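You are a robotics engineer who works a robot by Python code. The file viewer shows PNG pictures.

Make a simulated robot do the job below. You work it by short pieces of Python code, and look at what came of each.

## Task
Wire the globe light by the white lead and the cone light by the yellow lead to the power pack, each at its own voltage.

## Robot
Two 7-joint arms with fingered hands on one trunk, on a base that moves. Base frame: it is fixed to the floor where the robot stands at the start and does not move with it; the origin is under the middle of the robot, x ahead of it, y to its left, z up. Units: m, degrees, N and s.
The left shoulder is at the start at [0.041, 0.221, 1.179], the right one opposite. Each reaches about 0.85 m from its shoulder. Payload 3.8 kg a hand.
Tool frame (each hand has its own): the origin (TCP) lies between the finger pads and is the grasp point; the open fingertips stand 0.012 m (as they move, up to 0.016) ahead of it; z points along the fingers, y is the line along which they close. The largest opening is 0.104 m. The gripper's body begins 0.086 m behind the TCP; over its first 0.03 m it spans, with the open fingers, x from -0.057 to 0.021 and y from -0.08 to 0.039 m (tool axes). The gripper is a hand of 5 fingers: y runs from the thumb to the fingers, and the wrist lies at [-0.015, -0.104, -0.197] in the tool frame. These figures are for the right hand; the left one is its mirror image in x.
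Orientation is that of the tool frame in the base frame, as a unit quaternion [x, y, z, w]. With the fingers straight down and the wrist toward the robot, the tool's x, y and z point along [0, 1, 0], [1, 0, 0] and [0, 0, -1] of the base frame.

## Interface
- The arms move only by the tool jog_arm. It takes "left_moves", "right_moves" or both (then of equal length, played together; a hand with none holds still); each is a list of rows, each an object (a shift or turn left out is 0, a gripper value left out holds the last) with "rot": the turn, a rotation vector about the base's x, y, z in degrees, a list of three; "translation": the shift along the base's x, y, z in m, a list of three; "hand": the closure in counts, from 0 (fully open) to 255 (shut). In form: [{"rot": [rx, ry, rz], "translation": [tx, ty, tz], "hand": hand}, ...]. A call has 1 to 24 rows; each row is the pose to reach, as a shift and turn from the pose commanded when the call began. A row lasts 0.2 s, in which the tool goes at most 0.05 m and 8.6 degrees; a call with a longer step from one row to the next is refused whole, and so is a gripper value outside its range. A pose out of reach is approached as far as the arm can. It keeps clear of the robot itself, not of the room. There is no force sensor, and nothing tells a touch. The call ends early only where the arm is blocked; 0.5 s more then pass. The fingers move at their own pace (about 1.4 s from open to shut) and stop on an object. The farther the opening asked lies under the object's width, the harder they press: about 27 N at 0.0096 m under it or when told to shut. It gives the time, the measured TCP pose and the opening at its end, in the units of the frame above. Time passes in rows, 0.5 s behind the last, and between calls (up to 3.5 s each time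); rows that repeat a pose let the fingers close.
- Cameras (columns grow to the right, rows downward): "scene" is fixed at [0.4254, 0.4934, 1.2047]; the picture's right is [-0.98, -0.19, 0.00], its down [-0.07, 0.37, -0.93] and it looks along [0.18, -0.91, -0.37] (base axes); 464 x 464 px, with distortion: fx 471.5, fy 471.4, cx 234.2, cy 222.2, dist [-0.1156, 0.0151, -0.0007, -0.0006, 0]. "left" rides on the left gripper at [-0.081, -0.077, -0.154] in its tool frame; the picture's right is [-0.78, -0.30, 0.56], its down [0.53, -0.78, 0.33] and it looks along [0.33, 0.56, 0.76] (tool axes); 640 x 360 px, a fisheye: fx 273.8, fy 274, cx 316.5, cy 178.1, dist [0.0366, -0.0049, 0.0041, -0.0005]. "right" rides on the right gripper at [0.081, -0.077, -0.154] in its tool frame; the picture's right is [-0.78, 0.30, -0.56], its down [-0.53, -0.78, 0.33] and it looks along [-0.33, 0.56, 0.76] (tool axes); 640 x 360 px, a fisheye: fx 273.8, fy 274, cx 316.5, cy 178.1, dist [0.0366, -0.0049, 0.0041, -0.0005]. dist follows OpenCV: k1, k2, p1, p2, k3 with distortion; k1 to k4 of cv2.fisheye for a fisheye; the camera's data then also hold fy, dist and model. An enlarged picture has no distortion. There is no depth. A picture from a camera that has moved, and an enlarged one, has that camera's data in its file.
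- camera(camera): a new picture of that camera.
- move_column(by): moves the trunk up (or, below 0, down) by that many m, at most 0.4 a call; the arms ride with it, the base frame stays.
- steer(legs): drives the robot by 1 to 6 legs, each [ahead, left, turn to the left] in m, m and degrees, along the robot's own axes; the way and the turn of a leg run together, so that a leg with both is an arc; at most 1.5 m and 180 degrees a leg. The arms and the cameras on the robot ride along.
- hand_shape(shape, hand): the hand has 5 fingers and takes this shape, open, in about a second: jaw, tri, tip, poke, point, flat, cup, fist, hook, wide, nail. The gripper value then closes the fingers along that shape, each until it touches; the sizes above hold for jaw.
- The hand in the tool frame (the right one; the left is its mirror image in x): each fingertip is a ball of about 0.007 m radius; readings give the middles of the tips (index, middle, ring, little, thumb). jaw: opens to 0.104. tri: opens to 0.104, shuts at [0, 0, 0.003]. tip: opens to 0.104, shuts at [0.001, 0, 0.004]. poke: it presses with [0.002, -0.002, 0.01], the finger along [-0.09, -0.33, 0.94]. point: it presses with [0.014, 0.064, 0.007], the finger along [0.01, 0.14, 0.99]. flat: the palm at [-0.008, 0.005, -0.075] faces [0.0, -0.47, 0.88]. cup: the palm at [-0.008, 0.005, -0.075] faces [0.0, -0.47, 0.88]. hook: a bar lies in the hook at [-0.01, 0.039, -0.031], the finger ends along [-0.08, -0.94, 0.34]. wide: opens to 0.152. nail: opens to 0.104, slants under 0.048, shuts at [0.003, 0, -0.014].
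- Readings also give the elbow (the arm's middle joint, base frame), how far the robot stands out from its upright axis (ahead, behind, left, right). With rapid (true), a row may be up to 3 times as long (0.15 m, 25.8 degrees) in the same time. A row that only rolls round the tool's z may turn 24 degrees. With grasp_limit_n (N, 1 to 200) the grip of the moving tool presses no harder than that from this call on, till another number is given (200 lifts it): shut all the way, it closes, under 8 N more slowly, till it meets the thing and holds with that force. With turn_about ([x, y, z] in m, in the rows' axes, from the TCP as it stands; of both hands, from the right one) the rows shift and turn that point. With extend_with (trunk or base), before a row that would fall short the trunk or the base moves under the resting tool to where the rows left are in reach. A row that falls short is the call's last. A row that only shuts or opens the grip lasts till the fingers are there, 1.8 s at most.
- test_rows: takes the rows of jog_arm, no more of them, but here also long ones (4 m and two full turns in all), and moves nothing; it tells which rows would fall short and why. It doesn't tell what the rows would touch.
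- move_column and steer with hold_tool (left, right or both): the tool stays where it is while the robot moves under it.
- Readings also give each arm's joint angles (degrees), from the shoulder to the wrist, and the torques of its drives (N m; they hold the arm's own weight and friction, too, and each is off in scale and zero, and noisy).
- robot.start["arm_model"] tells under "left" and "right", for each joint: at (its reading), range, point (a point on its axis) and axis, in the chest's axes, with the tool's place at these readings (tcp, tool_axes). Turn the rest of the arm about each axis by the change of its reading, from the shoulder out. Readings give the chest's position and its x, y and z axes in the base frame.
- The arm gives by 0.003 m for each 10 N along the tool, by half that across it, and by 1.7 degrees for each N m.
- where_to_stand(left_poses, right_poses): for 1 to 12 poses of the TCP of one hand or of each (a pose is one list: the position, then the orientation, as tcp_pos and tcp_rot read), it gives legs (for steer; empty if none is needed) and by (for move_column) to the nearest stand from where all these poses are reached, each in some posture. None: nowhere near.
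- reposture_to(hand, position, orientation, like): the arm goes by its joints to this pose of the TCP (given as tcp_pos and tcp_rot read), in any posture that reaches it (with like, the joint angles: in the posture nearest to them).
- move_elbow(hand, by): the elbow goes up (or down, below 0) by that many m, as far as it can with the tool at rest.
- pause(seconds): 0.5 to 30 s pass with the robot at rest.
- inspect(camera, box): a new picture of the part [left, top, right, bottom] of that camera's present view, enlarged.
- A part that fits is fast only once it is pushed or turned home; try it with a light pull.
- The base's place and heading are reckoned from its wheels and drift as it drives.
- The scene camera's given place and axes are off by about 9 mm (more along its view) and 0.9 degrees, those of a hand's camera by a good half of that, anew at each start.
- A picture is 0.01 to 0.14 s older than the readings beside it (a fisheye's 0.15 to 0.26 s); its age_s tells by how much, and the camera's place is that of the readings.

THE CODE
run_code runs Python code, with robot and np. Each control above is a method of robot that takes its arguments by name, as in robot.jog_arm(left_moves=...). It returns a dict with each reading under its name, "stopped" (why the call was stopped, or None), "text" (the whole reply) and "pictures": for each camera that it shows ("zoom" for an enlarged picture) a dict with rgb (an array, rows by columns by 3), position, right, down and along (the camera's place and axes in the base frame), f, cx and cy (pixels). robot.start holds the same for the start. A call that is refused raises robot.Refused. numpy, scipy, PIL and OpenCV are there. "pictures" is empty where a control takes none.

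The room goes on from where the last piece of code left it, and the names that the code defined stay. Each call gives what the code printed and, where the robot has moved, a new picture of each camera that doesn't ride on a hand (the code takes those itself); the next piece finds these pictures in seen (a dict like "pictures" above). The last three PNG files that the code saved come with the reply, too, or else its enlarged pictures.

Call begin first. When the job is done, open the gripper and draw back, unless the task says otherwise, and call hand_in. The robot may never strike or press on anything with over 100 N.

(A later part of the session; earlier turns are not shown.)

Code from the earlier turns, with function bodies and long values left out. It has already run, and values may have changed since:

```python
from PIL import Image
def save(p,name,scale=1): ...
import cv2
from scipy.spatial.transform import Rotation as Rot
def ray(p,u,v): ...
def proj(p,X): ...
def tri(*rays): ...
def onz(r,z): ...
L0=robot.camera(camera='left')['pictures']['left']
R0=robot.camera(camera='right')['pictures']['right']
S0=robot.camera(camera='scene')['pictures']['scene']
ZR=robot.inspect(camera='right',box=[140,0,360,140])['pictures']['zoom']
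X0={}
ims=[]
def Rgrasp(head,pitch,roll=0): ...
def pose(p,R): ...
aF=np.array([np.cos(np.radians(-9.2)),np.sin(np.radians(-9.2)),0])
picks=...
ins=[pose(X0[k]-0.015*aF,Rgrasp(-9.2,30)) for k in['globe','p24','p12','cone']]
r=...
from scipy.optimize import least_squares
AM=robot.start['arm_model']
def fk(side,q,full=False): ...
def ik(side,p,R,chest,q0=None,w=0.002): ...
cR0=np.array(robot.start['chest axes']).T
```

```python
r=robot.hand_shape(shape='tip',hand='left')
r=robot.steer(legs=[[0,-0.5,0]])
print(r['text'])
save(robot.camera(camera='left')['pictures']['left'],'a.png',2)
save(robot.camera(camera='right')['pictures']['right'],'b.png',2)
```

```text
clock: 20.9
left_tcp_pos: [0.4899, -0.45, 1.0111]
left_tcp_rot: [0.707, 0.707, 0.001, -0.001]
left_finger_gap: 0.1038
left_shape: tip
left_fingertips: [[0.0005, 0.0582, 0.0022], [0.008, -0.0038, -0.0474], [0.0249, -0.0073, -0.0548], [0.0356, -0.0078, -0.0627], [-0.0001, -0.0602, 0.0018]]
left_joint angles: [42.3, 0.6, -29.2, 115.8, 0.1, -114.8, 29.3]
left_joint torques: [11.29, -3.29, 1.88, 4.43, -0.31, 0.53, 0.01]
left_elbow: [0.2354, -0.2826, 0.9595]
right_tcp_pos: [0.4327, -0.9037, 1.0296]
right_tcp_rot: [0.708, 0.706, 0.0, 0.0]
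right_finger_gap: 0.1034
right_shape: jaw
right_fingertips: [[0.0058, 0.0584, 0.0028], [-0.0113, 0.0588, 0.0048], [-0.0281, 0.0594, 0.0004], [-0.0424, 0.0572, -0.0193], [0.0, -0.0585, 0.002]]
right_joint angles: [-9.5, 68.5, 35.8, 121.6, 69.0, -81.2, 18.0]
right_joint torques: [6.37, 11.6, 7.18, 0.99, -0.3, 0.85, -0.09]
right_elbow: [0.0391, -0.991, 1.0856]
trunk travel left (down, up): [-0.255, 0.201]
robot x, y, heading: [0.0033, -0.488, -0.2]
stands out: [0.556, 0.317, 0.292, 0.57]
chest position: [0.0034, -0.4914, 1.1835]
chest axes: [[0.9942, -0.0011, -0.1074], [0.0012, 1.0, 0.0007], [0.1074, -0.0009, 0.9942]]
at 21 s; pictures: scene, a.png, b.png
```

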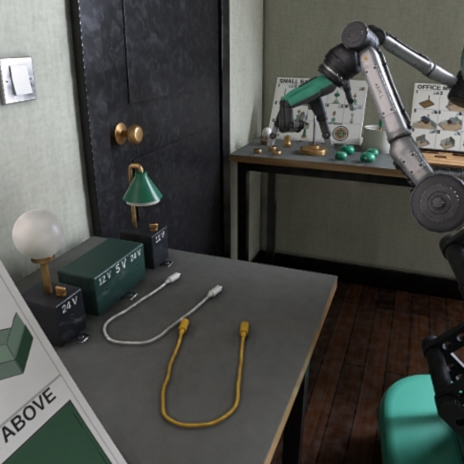

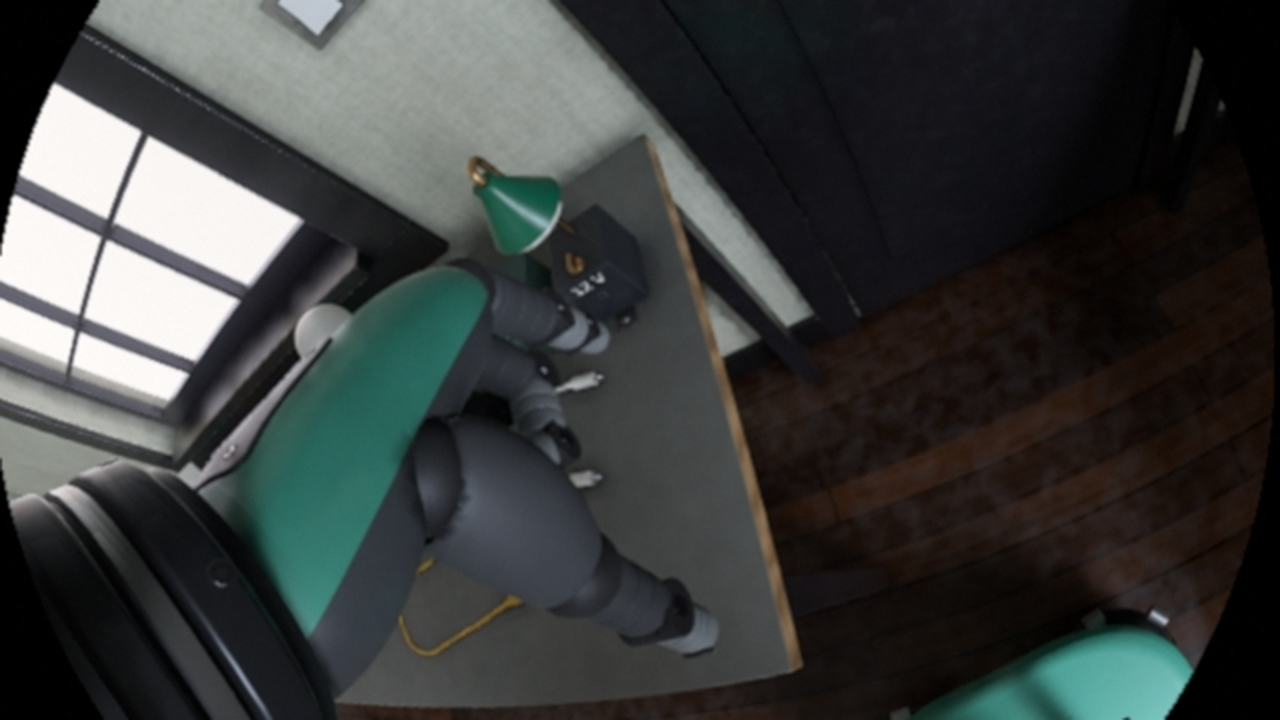

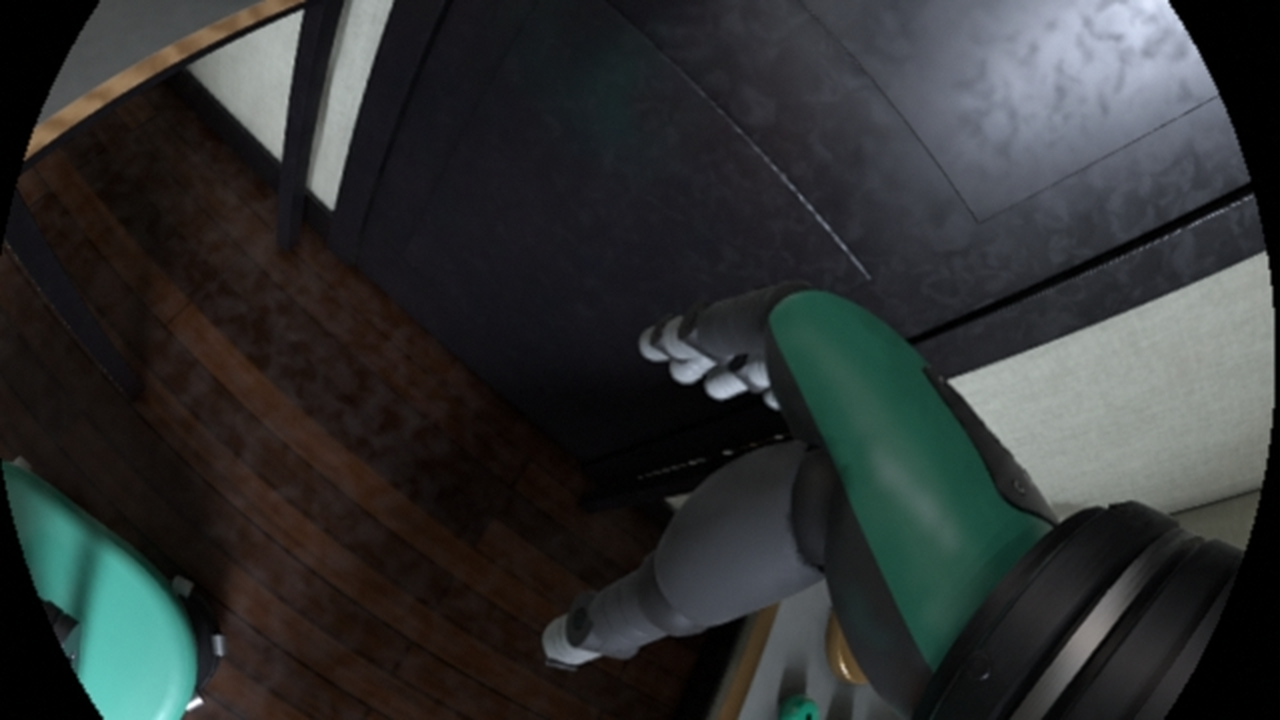

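```python
L=robot.camera(camera='left')['pictures']['left']
print('leg foot',onz(ray(L,888/2,578/2),0))
for z in (0.1,0.25): print('base front',onz(ray(L,1000/2,667/2),z), onz(ray(seen['scene'],380,410),z))
r=robot.steer(legs=[[0.09,0,0]]); print(r['stopped'],r['robot x, y, heading'])
r=robot.move_column(by=-0.1)
print(r['text'])
```

```text
leg foot [ 0.4566 -0.3624  0.    ]
base front [ 0.2124 -0.4918  0.1   ] [ 0.184  -0.7101  0.1   ]
base front [ 0.2408 -0.4972  0.25  ] [ 0.2168 -0.5467  0.25  ]
None [0.0899, -0.4914, 0.1]
clock: 24.1
left_tcp_pos: [0.5792, -0.4475, 0.9141]
left_tcp_rot: [0.707, 0.707, -0.001, -0.001]
left_finger_gap: 0.1038
left_shape: tip
left_fingertips: [[0.0005, 0.0582, 0.0022], [0.008, -0.0038, -0.0474], [0.0249, -0.0073, -0.0548], [0.0356, -0.0078, -0.0627], [-0.0001, -0.0602, 0.0018]]
left_joint angles: [66.2, 22.4, -46.8, 122.8, 29.6, -114.4, 58.1]
left_joint torques: [11.45, -1.28, 4.86, 2.67, -0.6, 0.41, -0.06]
left_elbow: [0.4001, -0.1806, 0.9141]
right_tcp_pos: [0.5222, -0.9024, 0.9307]
right_tcp_rot: [0.708, 0.707, 0.0, 0.001]
right_finger_gap: 0.1034
right_shape: jaw
right_fingertips: [[0.0058, 0.0584, 0.0028], [-0.0113, 0.0588, 0.0048], [-0.0281, 0.0594, 0.0004], [-0.0424, 0.0572, -0.0193], [0.0, -0.0585, 0.002]]
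right_joint angles: [4.6, 56.1, 39.3, 127.5, 64.7, -94.7, 13.1]
right_joint torques: [5.21, 10.69, 5.35, 1.42, -0.36, 0.94, -0.09]
right_elbow: [0.1676, -0.9676, 0.9202]
trunk travel left (down, up): [-0.155, 0.301]
robot x, y, heading: [0.09, -0.4914, 0.1]
stands out: [0.555, 0.36, 0.379, 0.545]
chest position: [0.1273, -0.4903, 1.0773]
chest axes: [[0.9724, 0.0001, -0.2334], [-0.0001, 1.0, 0.0], [0.2334, 0.0001, 0.9724]]
at 24 s; pictures: scene
```

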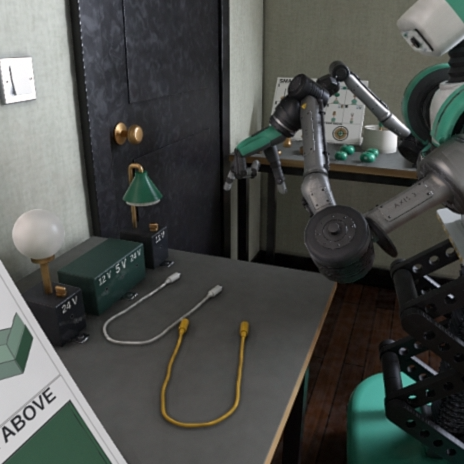

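```python
ST={'r':r}
def cur(side):
    r=ST['r']; return np.array(r[side+'_tcp_pos']),Rot.from_quat(r[side+'_tcp_rot'])
def mkrows(dp,rv,step=0.025,rstep=5.0,hand=None,hold=1,nmin=1):
    n=max(nmin,int(np.ceil(max(np.linalg.norm(dp)/step,np.linalg.norm(rv)/rstep))))
    n=min(n,24-hold)
    rows=[{'translation':[float(v) for v in dp*i/n],'rot':[float(v) for v in rv*i/n]} for i in range(1,n+1)]
    rows+= [dict(rows[-1]) for _ in range(hold)]
    if hand is not None:
        for x in rows: x['hand']=hand
    return rows
def jog(side,rows,**kw):
    r=robot.jog_arm(**{side+'_moves':rows},**kw); ST['r']=r
    if r['stopped']: print('STOPPED',r['stopped'])
    return r
def rel(side,dp,rv=(0,0,0),step=0.025,rstep=5.0,hand=None,hold=1,**kw):
    return jog(side,mkrows(np.array(dp,float),np.array(rv,float),step,rstep,hand,hold),**kw)
def goto(side,p,R=None,step=0.025,rstep=5.0,hand=None,test=False,verbose=True,**kw):
    p0,R0_=cur(side); R=R0_ if R is None else R
    dp=np.array(p)-p0; rv=np.degrees((R*R0_.inv()).as_rotvec())
    rows=mkrows(dp,rv,step,rstep,hand)
    if test:
        print(robot.test_rows(**{side+'_moves':rows})['text']); return
    r=jog(side,rows,**kw)
    p1,R1=cur(side)
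    if verbose: print(side,'at',p1,'err',p1-p,'rot err',round(np.degrees((R1*R.inv()).magnitude()),2),'q',r[side+'_joint angles'],'elbow',r[side+'_elbow'],'gap',r[side+'_finger_gap'])
    return r
goto('left',[0.66,-0.24,0.87],Rgrasp(-9.2,30),test=True)
```

```text
every row is in reach
left fingertips at the last pose, as now bent (base frame): [[0.67, -0.184, 0.867], [0.628, -0.24, 0.905], [0.61, -0.24, 0.904], [0.597, -0.239, 0.904], [0.651, -0.3, 0.867]]
at 24 s; pictures: scene
```

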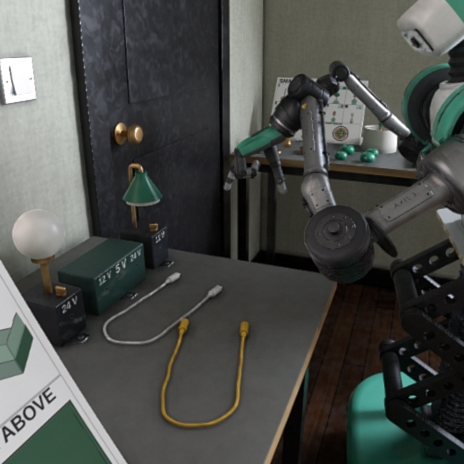

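```python
goto('left',[0.66,-0.24,0.87],Rgrasp(-9.2,30),hand=175)
L=robot.camera(camera='left')['pictures']['left']; save(L,'a.png',2)
print(ST['r']['text'])
```

```text
left at [ 0.6605 -0.2396  0.8676] err [ 0.0005  0.0004 -0.0024] rot err 0.2 q [55.9, 42.1, -42.2, 118.0, 12.4, -115.5, 124.2] elbow [0.3373, -0.09, 0.912] gap 0.0311
clock: 28.2
left_tcp_pos: [0.6605, -0.2396, 0.8676]
left_tcp_rot: [0.076, 0.963, -0.021, 0.257]
left_finger_gap: 0.0311
left_shape: tip
left_fingertips: [[0.0002, 0.0229, 0.0041], [0.008, -0.0038, -0.0474], [0.0249, -0.0073, -0.0548], [0.0368, -0.008, -0.0599], [0.0003, -0.0241, 0.0031]]
left_joint angles: [55.9, 42.1, -42.2, 118.0, 12.4, -115.5, 124.2]
left_joint torques: [11.49, 2.62, 5.53, 3.07, -0.75, 0.01, -0.1]
left_elbow: [0.3373, -0.09, 0.912]
right_tcp_pos: [0.5226, -0.9025, 0.9288]
right_tcp_rot: [0.708, 0.707, 0.0, 0.0]
right_finger_gap: 0.1034
right_shape: jaw
right_fingertips: [[0.0058, 0.0584, 0.0028], [-0.0113, 0.0588, 0.0048], [-0.0281, 0.0594, 0.0004], [-0.0424, 0.0572, -0.0193], [0.0, -0.0585, 0.002]]
right_joint angles: [4.7, 56.2, 39.4, 127.5, 64.8, -94.8, 13.1]
right_joint torques: [6.01, 11.8, 5.82, 1.69, -0.3, 0.83, 0.01]
right_elbow: [0.1689, -0.9642, 0.9194]
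left joints allow a turn about the tool's z of: [110.0, 0.0]
trunk travel left (down, up): [-0.155, 0.301]
robot x, y, heading: [0.0899, -0.4914, 0.1]
stands out: [0.585, 0.36, 0.479, 0.545]
chest position: [0.1306, -0.4915, 1.0773]
chest axes: [[0.9717, 0.0001, -0.2364], [-0.0001, 1.0, 0.0001], [0.2364, -0.0001, 0.9717]]
at 28 s; pictures: scene, a.png
```

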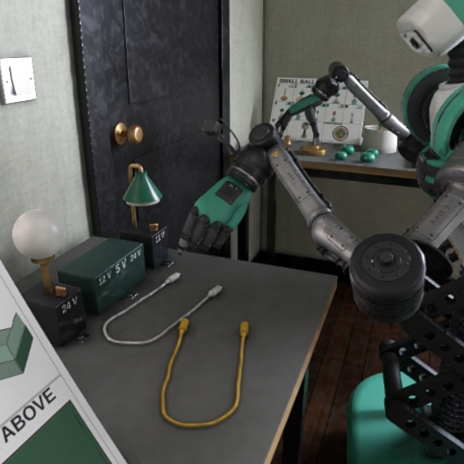

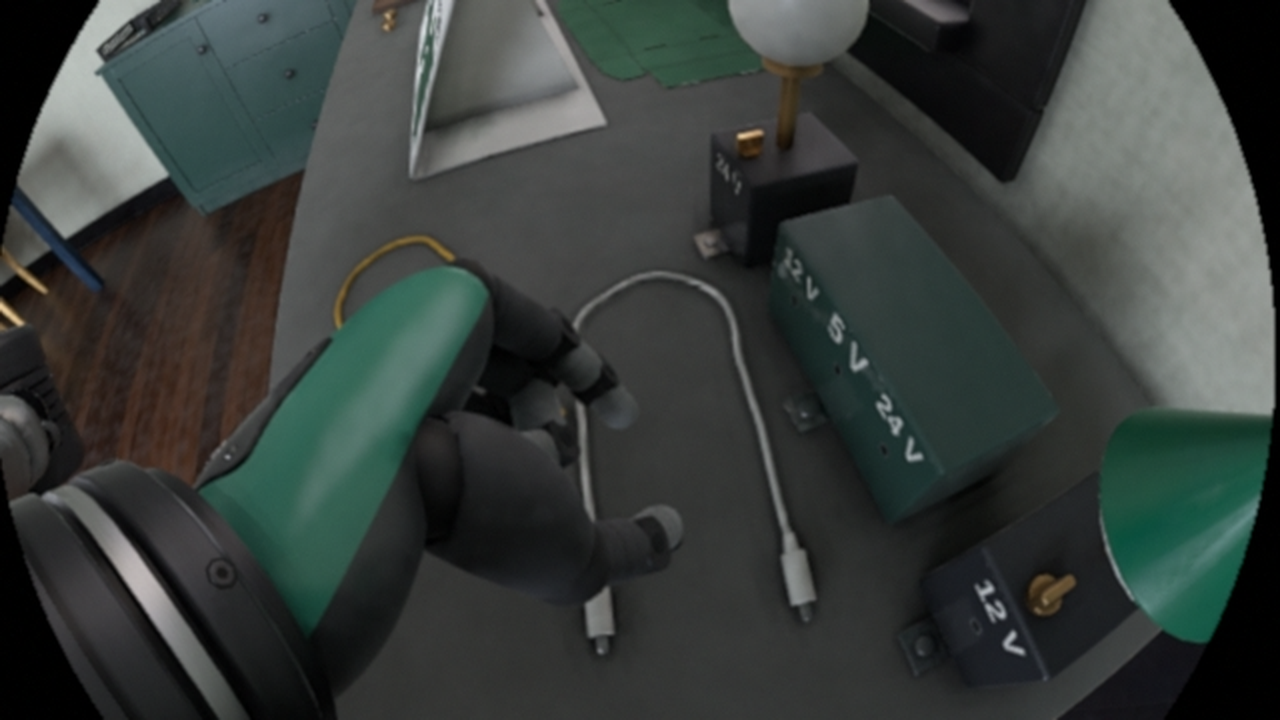

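```python
CAMT={'left':dict(p=np.array([-0.081,-0.077,-0.154])),'right':dict(p=np.array([0.081,-0.077,-0.154]))}
def snap(cam):
    r=robot.camera(camera=cam); p=r['pictures'][cam]; return p
def zoom(cam,X,half=53,full=None):
    full=snap(cam) if full is None else full
    u,v=proj(full,np.array(X))[0]
    H,W=full['rgb'].shape[:2]
    if not(0<=u<W and 0<=v<H): return None
    l=int(np.clip(u-half,0,W-2*half-1)); t=int(np.clip(v-half,0,H-2*half-1))
    r=robot.inspect(camera=cam,box=[l,t,l+2*half,t+2*half])
    return r['pictures']['zoom']
def crop(p,X,w=60,s=4,gain=None):
    u,v=proj(p,np.array(X))[0]
    M=np.array([[s,0,-(u-w)*s],[0,s,-(v-w)*s]],float)
    im=cv2.warpAffine(np.asarray(p['rgb']).astype(np.uint8),M,(2*w*s,2*w*s),flags=cv2.INTER_CUBIC)
    if gain: im=(255*(im/255.)**gain).astype(np.uint8)
    return im
def montage(ims,cols,name):
    h,w=ims[0].shape[:2]
    while len(ims)%cols: ims=ims+[np.zeros_like(ims[0])]
    Image.fromarray(np.vstack([np.hstack(ims[i:i+cols]) for i in range(0,len(ims),cols)])).save(name)
SK=['globe','p12','p5','p24','cone']
VIEWS=[]
def takeview(cam='left'):
    full=snap(cam); d={'cam':cam,'full':full,'tcp':cur(cam),'z':{}}
    for k in SK:
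        z=zoom(cam,X0[k],full=full)
        if z is not None: d['z'][k]=z
    VIEWS.append(d); return d
takeview()
for p,R in [([0.66,-0.12,0.85],Rgrasp(-20,40)),([0.62,-0.25,0.86],Rgrasp(-50,30)),([0.64,-0.2,0.85],Rgrasp(-85,30))]:
    goto('left',p,R); takeview()
ims=[]
for d in VIEWS:
    for k in SK:
        ims.append(crop(d['z'][k],X0[k],80,2,0.6) if k in d['z'] else np.zeros((320,320,3),np.uint8))
montage(ims,5,'a.png')
save(VIEWS[-1]['full'],'b.png',2)
```

```text
left at [ 0.6593 -0.1216  0.8519] err [-0.0007 -0.0016  0.0019] rot err 0.27 q [28.9, 74.7, -23.5, 123.4, 23.6, -73.8, 128.8] elbow [0.2156, 0.0091, 0.9894] gap 0.0311
left at [ 0.6197 -0.2495  0.8592] err [-0.0003  0.0005 -0.0008] rot err 0.32 q [37.5, 70.0, -28.7, 132.5, 35.5, -73.9, 102.9] elbow [0.2368, 0.0022, 0.9768] gap 0.0311
left at [ 0.6403 -0.2011  0.8512] err [ 0.0003 -0.0011  0.0012] rot err 0.6 q [35.1, 80.0, -25.6, 111.2, 83.0, -43.4, 39.0] elbow [0.2177, 0.0157, 1.0201] gap 0.0311
at 34 s; pictures: scene, a.png, b.png
```

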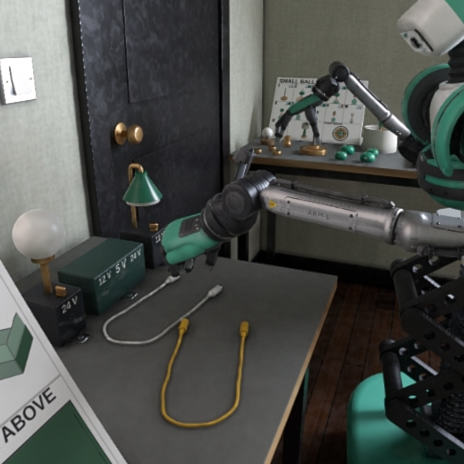

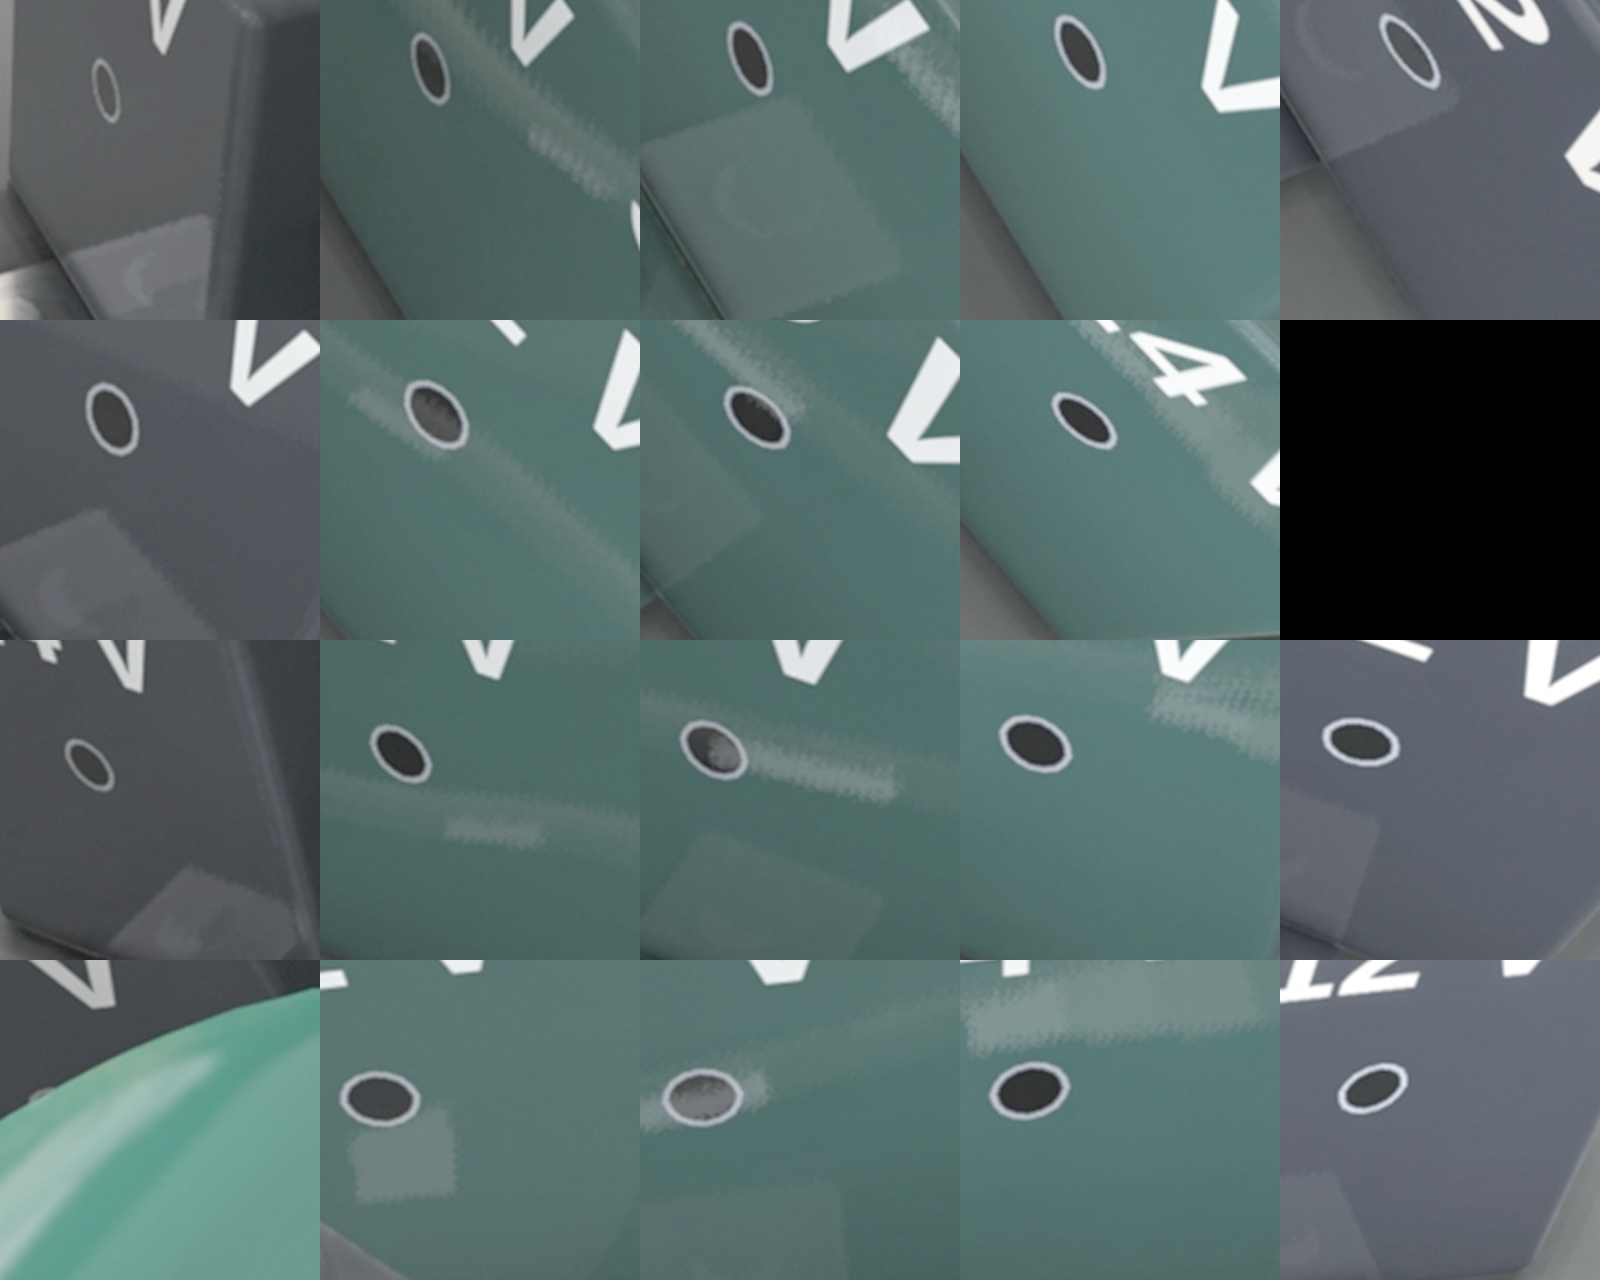

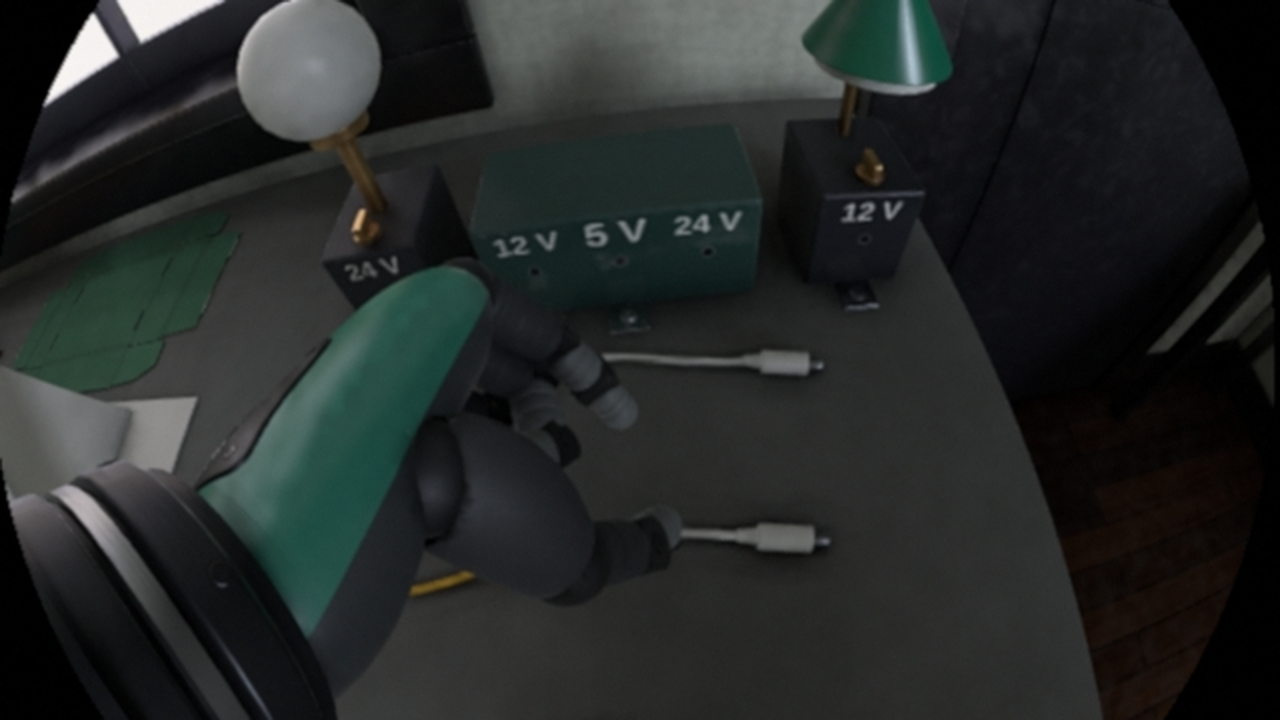

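```python
def findring(p,uv,rad=110):
    g=cv2.GaussianBlur(np.asarray(p['rgb']).astype(np.float32).min(2),(0,0),0.7)
    th=cv2.morphologyEx(g,cv2.MORPH_TOPHAT,cv2.getStructuringElement(cv2.MORPH_ELLIPSE,(11,11)))
    best=None
    for t in (50,40,30,22,15,10):
        cs,h=cv2.findContours((th>t).astype(np.uint8),cv2.RETR_CCOMP,cv2.CHAIN_APPROX_NONE)
        for i,c in enumerate(cs):
            if h[0][i][3]<0 or len(c)<18: continue
            o=cs[h[0][i][3]]
            if len(o)>400: continue
            e=cv2.fitEllipse(c); eo=cv2.fitEllipse(o)
            A=np.pi*e[1][0]*e[1][1]/4; Ao=np.pi*eo[1][0]*eo[1][1]/4
            if abs(cv2.contourArea(c)/A-1)>0.08 or abs(cv2.contourArea(o)/Ao-1)>0.06: continue
            if np.hypot(*(np.array(e[0])-eo[0]))>1.2: continue
            cen=(np.array(e[0])+eo[0])/2
            d=np.linalg.norm(cen-uv)
            if d<rad and (best is None or d<best[0]-3): best=(d,cen,e,eo)
    return None if best is None else best[1:]
for p,R in [([0.66,-0.3,0.82],Rgrasp(-70,15)),([0.6,-0.3,0.83],Rgrasp(-40,45)),([0.68,-0.16,0.82],Rgrasp(-45,35)),([0.72,-0.08,0.83],Rgrasp(-12,30)),([0.69,-0.03,0.85],Rgrasp(-50,20))]:
    goto('left',p,R); takeview()
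OBS=[]
for i,d in enumerate(VIEWS):
    for k,z in d['z'].items():
        f=findring(z,proj(z,X0[k])[0])
        if f is not None: OBS.append((i,k,z,f[0]))
        print(i,k,None if f is None else (np.round(f[0],1),np.round(f[1][1],1),np.round(f[2][1],1)),round(z['f']))
```

```text
left at [ 0.6605 -0.2994  0.8195] err [ 0.0005  0.0006 -0.0005] rot err 0.4 q [52.2, 52.1, -41.8, 116.5, 36.2, -78.3, 72.2] elbow [0.3077, -0.051, 0.9292] gap 0.0311
left at [ 0.5991 -0.3     0.8283] err [-0.0009  0.     -0.0017] rot err 0.22 q [24.1, 61.5, -32.1, 139.4, 6.9, -74.6, 126.1] elbow [0.2203, -0.0216, 0.922] gap 0.0311
left at [ 0.6791 -0.1596  0.821 ] err [-0.0009  0.0004  0.001 ] rot err 0.13 q [31.4, 72.9, -26.4, 115.6, 35.4, -54.5, 101.2] elbow [0.2266, 0.0055, 0.9835] gap 0.0311
left at [ 0.7205 -0.0796  0.8307] err [0.0005 0.0004 0.0007] rot err 0.3 q [48.5, 55.9, -31.7, 100.5, 20.9, -85.6, 111.9] elbow [0.2894, -0.0357, 0.937] gap 0.0311
left at [ 0.6906 -0.0294  0.8501] err [0.0006 0.0006 0.0001] rot err 0.46 q [41.2, 75.4, -24.4, 96.8, 56.4, -59.0, 64.4] elbow [0.2302, 0.0099, 1.0058] gap 0.0311
0 globe (array([272. , 313.6]), array([ 9.3, 25.2]), array([11.6, 33.6])) 1449
0 p12 (array([272.9, 288.8]), array([14.2, 31.6]), array([14.8, 37. ])) 1452
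0 p5 (array([263.5, 262.5]), array([15.3, 33.3]), array([17., 39.])) 1373
0 p24 (array([256.2, 237.3]), array([15.6, 34.4]), array([17.8, 40.2])) 1207
0 cone (array([248.8, 284.5]), array([12.9, 37.7]), array([15.4, 43.9])) 814
1 globe (array([275.5, 298.9]), array([20. , 32.2]), array([22.5, 36.6])) 1473
1 p12 (array([257.6, 260.4]), array([21.2, 34.3]), array([23.8, 39. ])) 1215
1 p5 (array([238.8, 242.7]), array([19.4, 34. ]), array([20.5, 39. ])) 979
1 p24 (array([220.8, 225.1]), array([14.6, 32.9]), array([17.5, 38.4])) 731
2 globe (array([313.4, 333.9]), array([13.6, 26.8]), array([15. , 30.9])) 1404
2 p12 (array([279.8, 319.4]), array([18.8, 31.1]), array([20.5, 34.3])) 1524
2 p5 (array([259.8, 319.3]), array([21. , 32.3]), array([23. , 35.4])) 1521
2 p24 (array([253.1, 311.1]), array([21.4, 32.2]), array([25.1, 37.5])) 1446
2 cone (array([238.9, 296.3]), array([18.6, 32.1]), array([22.5, 38.6])) 1156
3 globe None 1320
3 p12 (array([286. , 328.5]), array([23.4, 34.1]), array([25.7, 38.6])) 1543
3 p5 (array([275. , 324.5]), array([24.3, 34.7]), array([27.1, 38.4])) 1569
3 p24 (array([261.3, 329.4]), array([23.2, 33.7]), array([26.8, 39.5])) 1523
3 cone (array([246.7, 336.3]), array([17.1, 29.9]), array([21.2, 36.5])) 1243
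4 globe (array([326.8, 352.9]), array([ 9.4, 25.6]), array([11.3, 32.1])) 1183
4 p12 None 1399
4 p5 (array([287.5, 347.2]), array([19. , 36.7]), array([21.6, 42.4])) 1510
4 p24 (array([265.2, 337.1]), array([22.7, 38.8]), array([26.3, 45.7])) 1555
4 cone (array([226. , 351.1]), array([25.2, 41. ]), array([29.8, 48.7])) 1372
5 globe (array([325.6, 339.3]), array([13.3, 24.4]), array([15.2, 28.9])) 1267
5 p12 (array([297.9, 315. ]), array([19.2, 29.5]), array([21., 33.])) 1448
5 p5 (array([278.4, 313.8]), array([21.8, 30.5]), array([24.8, 34.5])) 1483
5 p24 (array([267.5, 305.7]), array([24.3, 31.3]), array([28.3, 36.1])) 1491
5 cone (array([258.2, 285.8]), array([24.1, 32. ]), array([28.8, 38. ])) 1312
6 globe (array([296. , 319.3]), array([20.7, 36.1]), array([23.6, 41.2])) 1524
6 p12 (array([269.5, 303.5]), array([26.3, 39.4]), array([29.5, 45.2])) 1492
6 p5 (array([262.1, 293.7]), array([25.8, 40.6]), array([29. , 46.2])) 1349
6 p24 (array([249.8, 271.4]), array([21.6, 39. ]), array([25.2, 45.8])) 1097
6 cone (array([214.7, 247.8]), array([12.2, 31.5]), array([14.6, 38.4])) 587
7 globe (array([255.8, 260.2]), array([17.5, 42.5]), array([18.6, 47.2])) 1423
7 p12 (array([226.9, 211. ]), array([16.3, 44.3]), array([16.8, 49.9])) 954
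7 p5 (array([268.4, 423. ]), array([14.4, 52.7]), array([16.5, 60.2])) 789
8 globe (array([247. , 320.5]), array([20.9, 37.8]), array([23.3, 43.4])) 1362
8 p12 (array([230.7, 299.2]), array([17.4, 37.9]), array([18.3, 43.9])) 927
8 p5 (array([211.9, 286.5]), array([12.8, 34.6]), array([14.2, 41. ])) 651
8 p24 None 149
at 44 s; pictures: scene, 106_zoom.png, 107_zoom.png, 108_zoom.png
```

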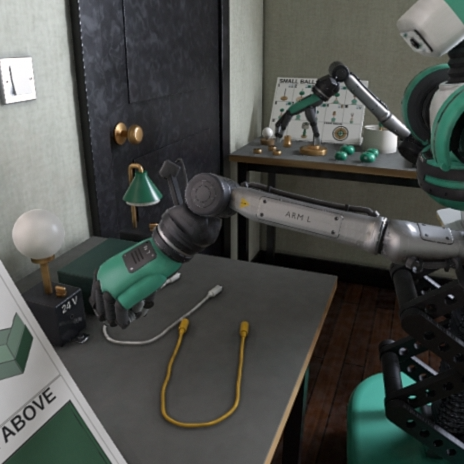

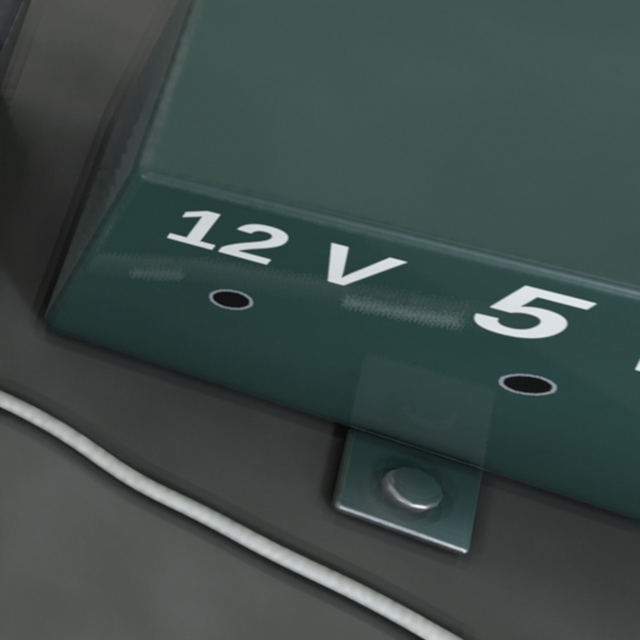

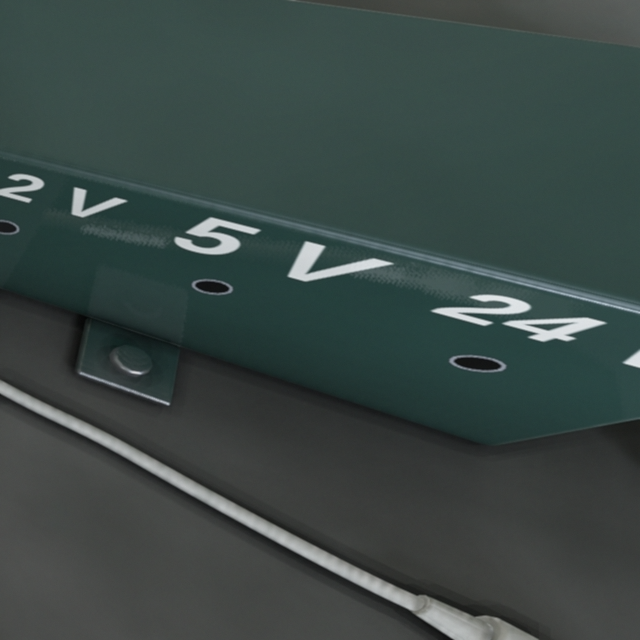

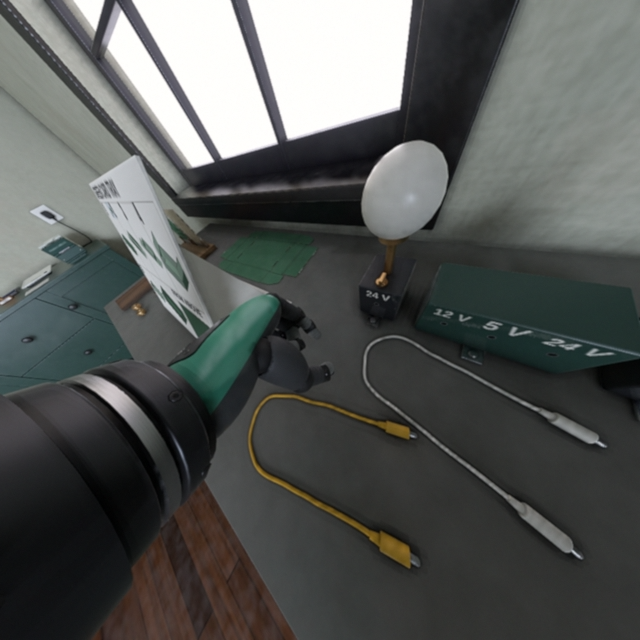

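```python
def camR(p): return np.stack([p['right'],p['down'],p['along']],1)
def corrected(p,c):
    q=dict(p); Rc=camR(p); Rn=Rc@Rot.from_rotvec(c[3:6]).as_matrix()
    q['position']=np.array(p['position'])+Rc@c[:3]; q['right'],q['down'],q['along']=Rn.T
    return q
def BA(OBS,nv,sp=0.0004,sr=np.radians(0.1),verbose=True):
    def f(x):
        c=x[:6]; S=x[6:21].reshape(5,3); V=x[21:].reshape(nv,6); res=[]
        for i,k,z,uv in OBS:
            q=corrected(z,c+V[i]); res+=list((proj(q,S[SK.index(k)])[0]-uv)/0.7)
        res+=list(c[:3]/0.005)+list(c[3:]/np.radians(0.6))
        res+=list((V[:,:3]/sp).ravel())+list((V[:,3:]/sr).ravel())
        return np.array(res)
    x0=np.r_[np.zeros(6),np.array([X0[k] for k in SK]).ravel(),np.zeros(nv*6)]
    s=least_squares(f,x0,x_scale=0.001)
    cov=np.linalg.inv(s.jac.T@s.jac); sd=np.sqrt(np.diag(cov))
    print('cam',s.x[:3]*1000,np.degrees(s.x[3:6]),'sd',sd[:3]*1000,np.degrees(sd[3:6]))
    print(s.x[6:21].reshape(5,3),sd[6:9]*1000)
    print('px rms',np.sqrt(np.mean(s.fun[:2*len(OBS)]**2))*0.7,'cost',2*s.cost,len(OBS)*2-15)
    V=s.x[21:].reshape(nv,6); print(np.c_[V[:,:3]*1000,np.degrees(V[:,3:])].round(2))
    return s.x[:6],dict(zip(SK,s.x[6:21].reshape(5,3)))
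CL,SO=BA(OBS,len(VIEWS))
for d in VIEWS[:4]:
    p,R=d['tcp']; print(R.inv().apply(d['full']['position']-p),(R.inv().as_matrix()@camR(d['full'])).ravel())
```

```text
cam [-2.6305 -1.5201 -0.9421] [ 0.0343  0.2375 -0.0353] sd [0.6619 0.8699 1.4825] [0.104  0.1392 0.1352]
[[ 0.8056 -0.076   0.8019]
 [ 0.7909 -0.17    0.8019]
 [ 0.7832 -0.2193  0.802 ]
 [ 0.7756 -0.2687  0.8018]
 [ 0.7613 -0.3627  0.8014]] [0.8205 0.7085 1.7077]
px rms 0.32495445590510436 cost 77.46233332959125 61
[[-0.1   0.17  0.34  0.03  0.07  0.26]
 [ 0.17 -0.62  0.03  0.11  0.02 -0.2 ]
 [ 0.11  0.19 -0.55 -0.01 -0.   -0.03]
 [ 0.22  0.48  0.75 -0.21 -0.01  0.07]
 [-0.19 -0.51 -0.01  0.13 -0.05 -0.06]
 [ 0.23  0.04 -0.49  0.05  0.03 -0.08]
 [-0.92 -0.32  0.01  0.07 -0.21 -0.04]
 [ 0.23  0.31 -0.52 -0.01  0.18  0.18]
 [ 0.24  0.26  0.43 -0.14 -0.03 -0.1 ]]
[-0.0822 -0.0782 -0.154 ] [-0.7767  0.5336  0.3346 -0.2932 -0.7764  0.5579  0.5576  0.3352  0.7595]
[-0.0801 -0.0769 -0.1526] [-0.7771  0.5334  0.3339 -0.294  -0.7767  0.557   0.5565  0.3347  0.7604]
[-0.0821 -0.0763 -0.1533] [-0.7768  0.5341  0.3334 -0.2962 -0.7773  0.5551  0.5557  0.3325  0.7621]
[-0.0812 -0.0757 -0.1538] [-0.778   0.534   0.3311 -0.2961 -0.7766  0.556   0.554   0.3345  0.7623]
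at 44 s; pictures: none, as the robot has not moved
```

```python
CC={'left':CL,'right':np.zeros(6),'scene':np.zeros(6)}
def cz(cam,X,half=53):
    full=corrected(snap(cam),CC[cam]); z=zoom(cam,X,half,full)
    return corrected(z,CC[cam])
w1=np.array([0.711,-0.296,0.768])
goto('left',[0.67,-0.24,0.83],Rgrasp(-50,30))
A1=cz('left',w1); 
goto('left',[0.69,-0.27,0.83],Rgrasp(-105,30))
A2=cz('left',w1)
save(A1,'a.png',2); save(A2,'b.png',2); save(snap('left'),'c.png',2)
```

```text
left at [ 0.6708 -0.242   0.8286] err [ 0.0008 -0.002  -0.0014] rot err 0.58 q [40.8, 59.9, -31.7, 120.0, 31.4, -71.9, 94.7] elbow [0.2607, -0.0239, 0.9377] gap 0.0311
left at [ 0.6895 -0.2695  0.8299] err [-0.0005  0.0005 -0.0001] rot err 0.36 q [53.4, 54.2, -34.0, 91.5, 86.1, -60.4, 12.1] elbow [0.3059, -0.0427, 0.9418] gap 0.0311
at 49 s; pictures: scene, a.png, b.png, c.png
```

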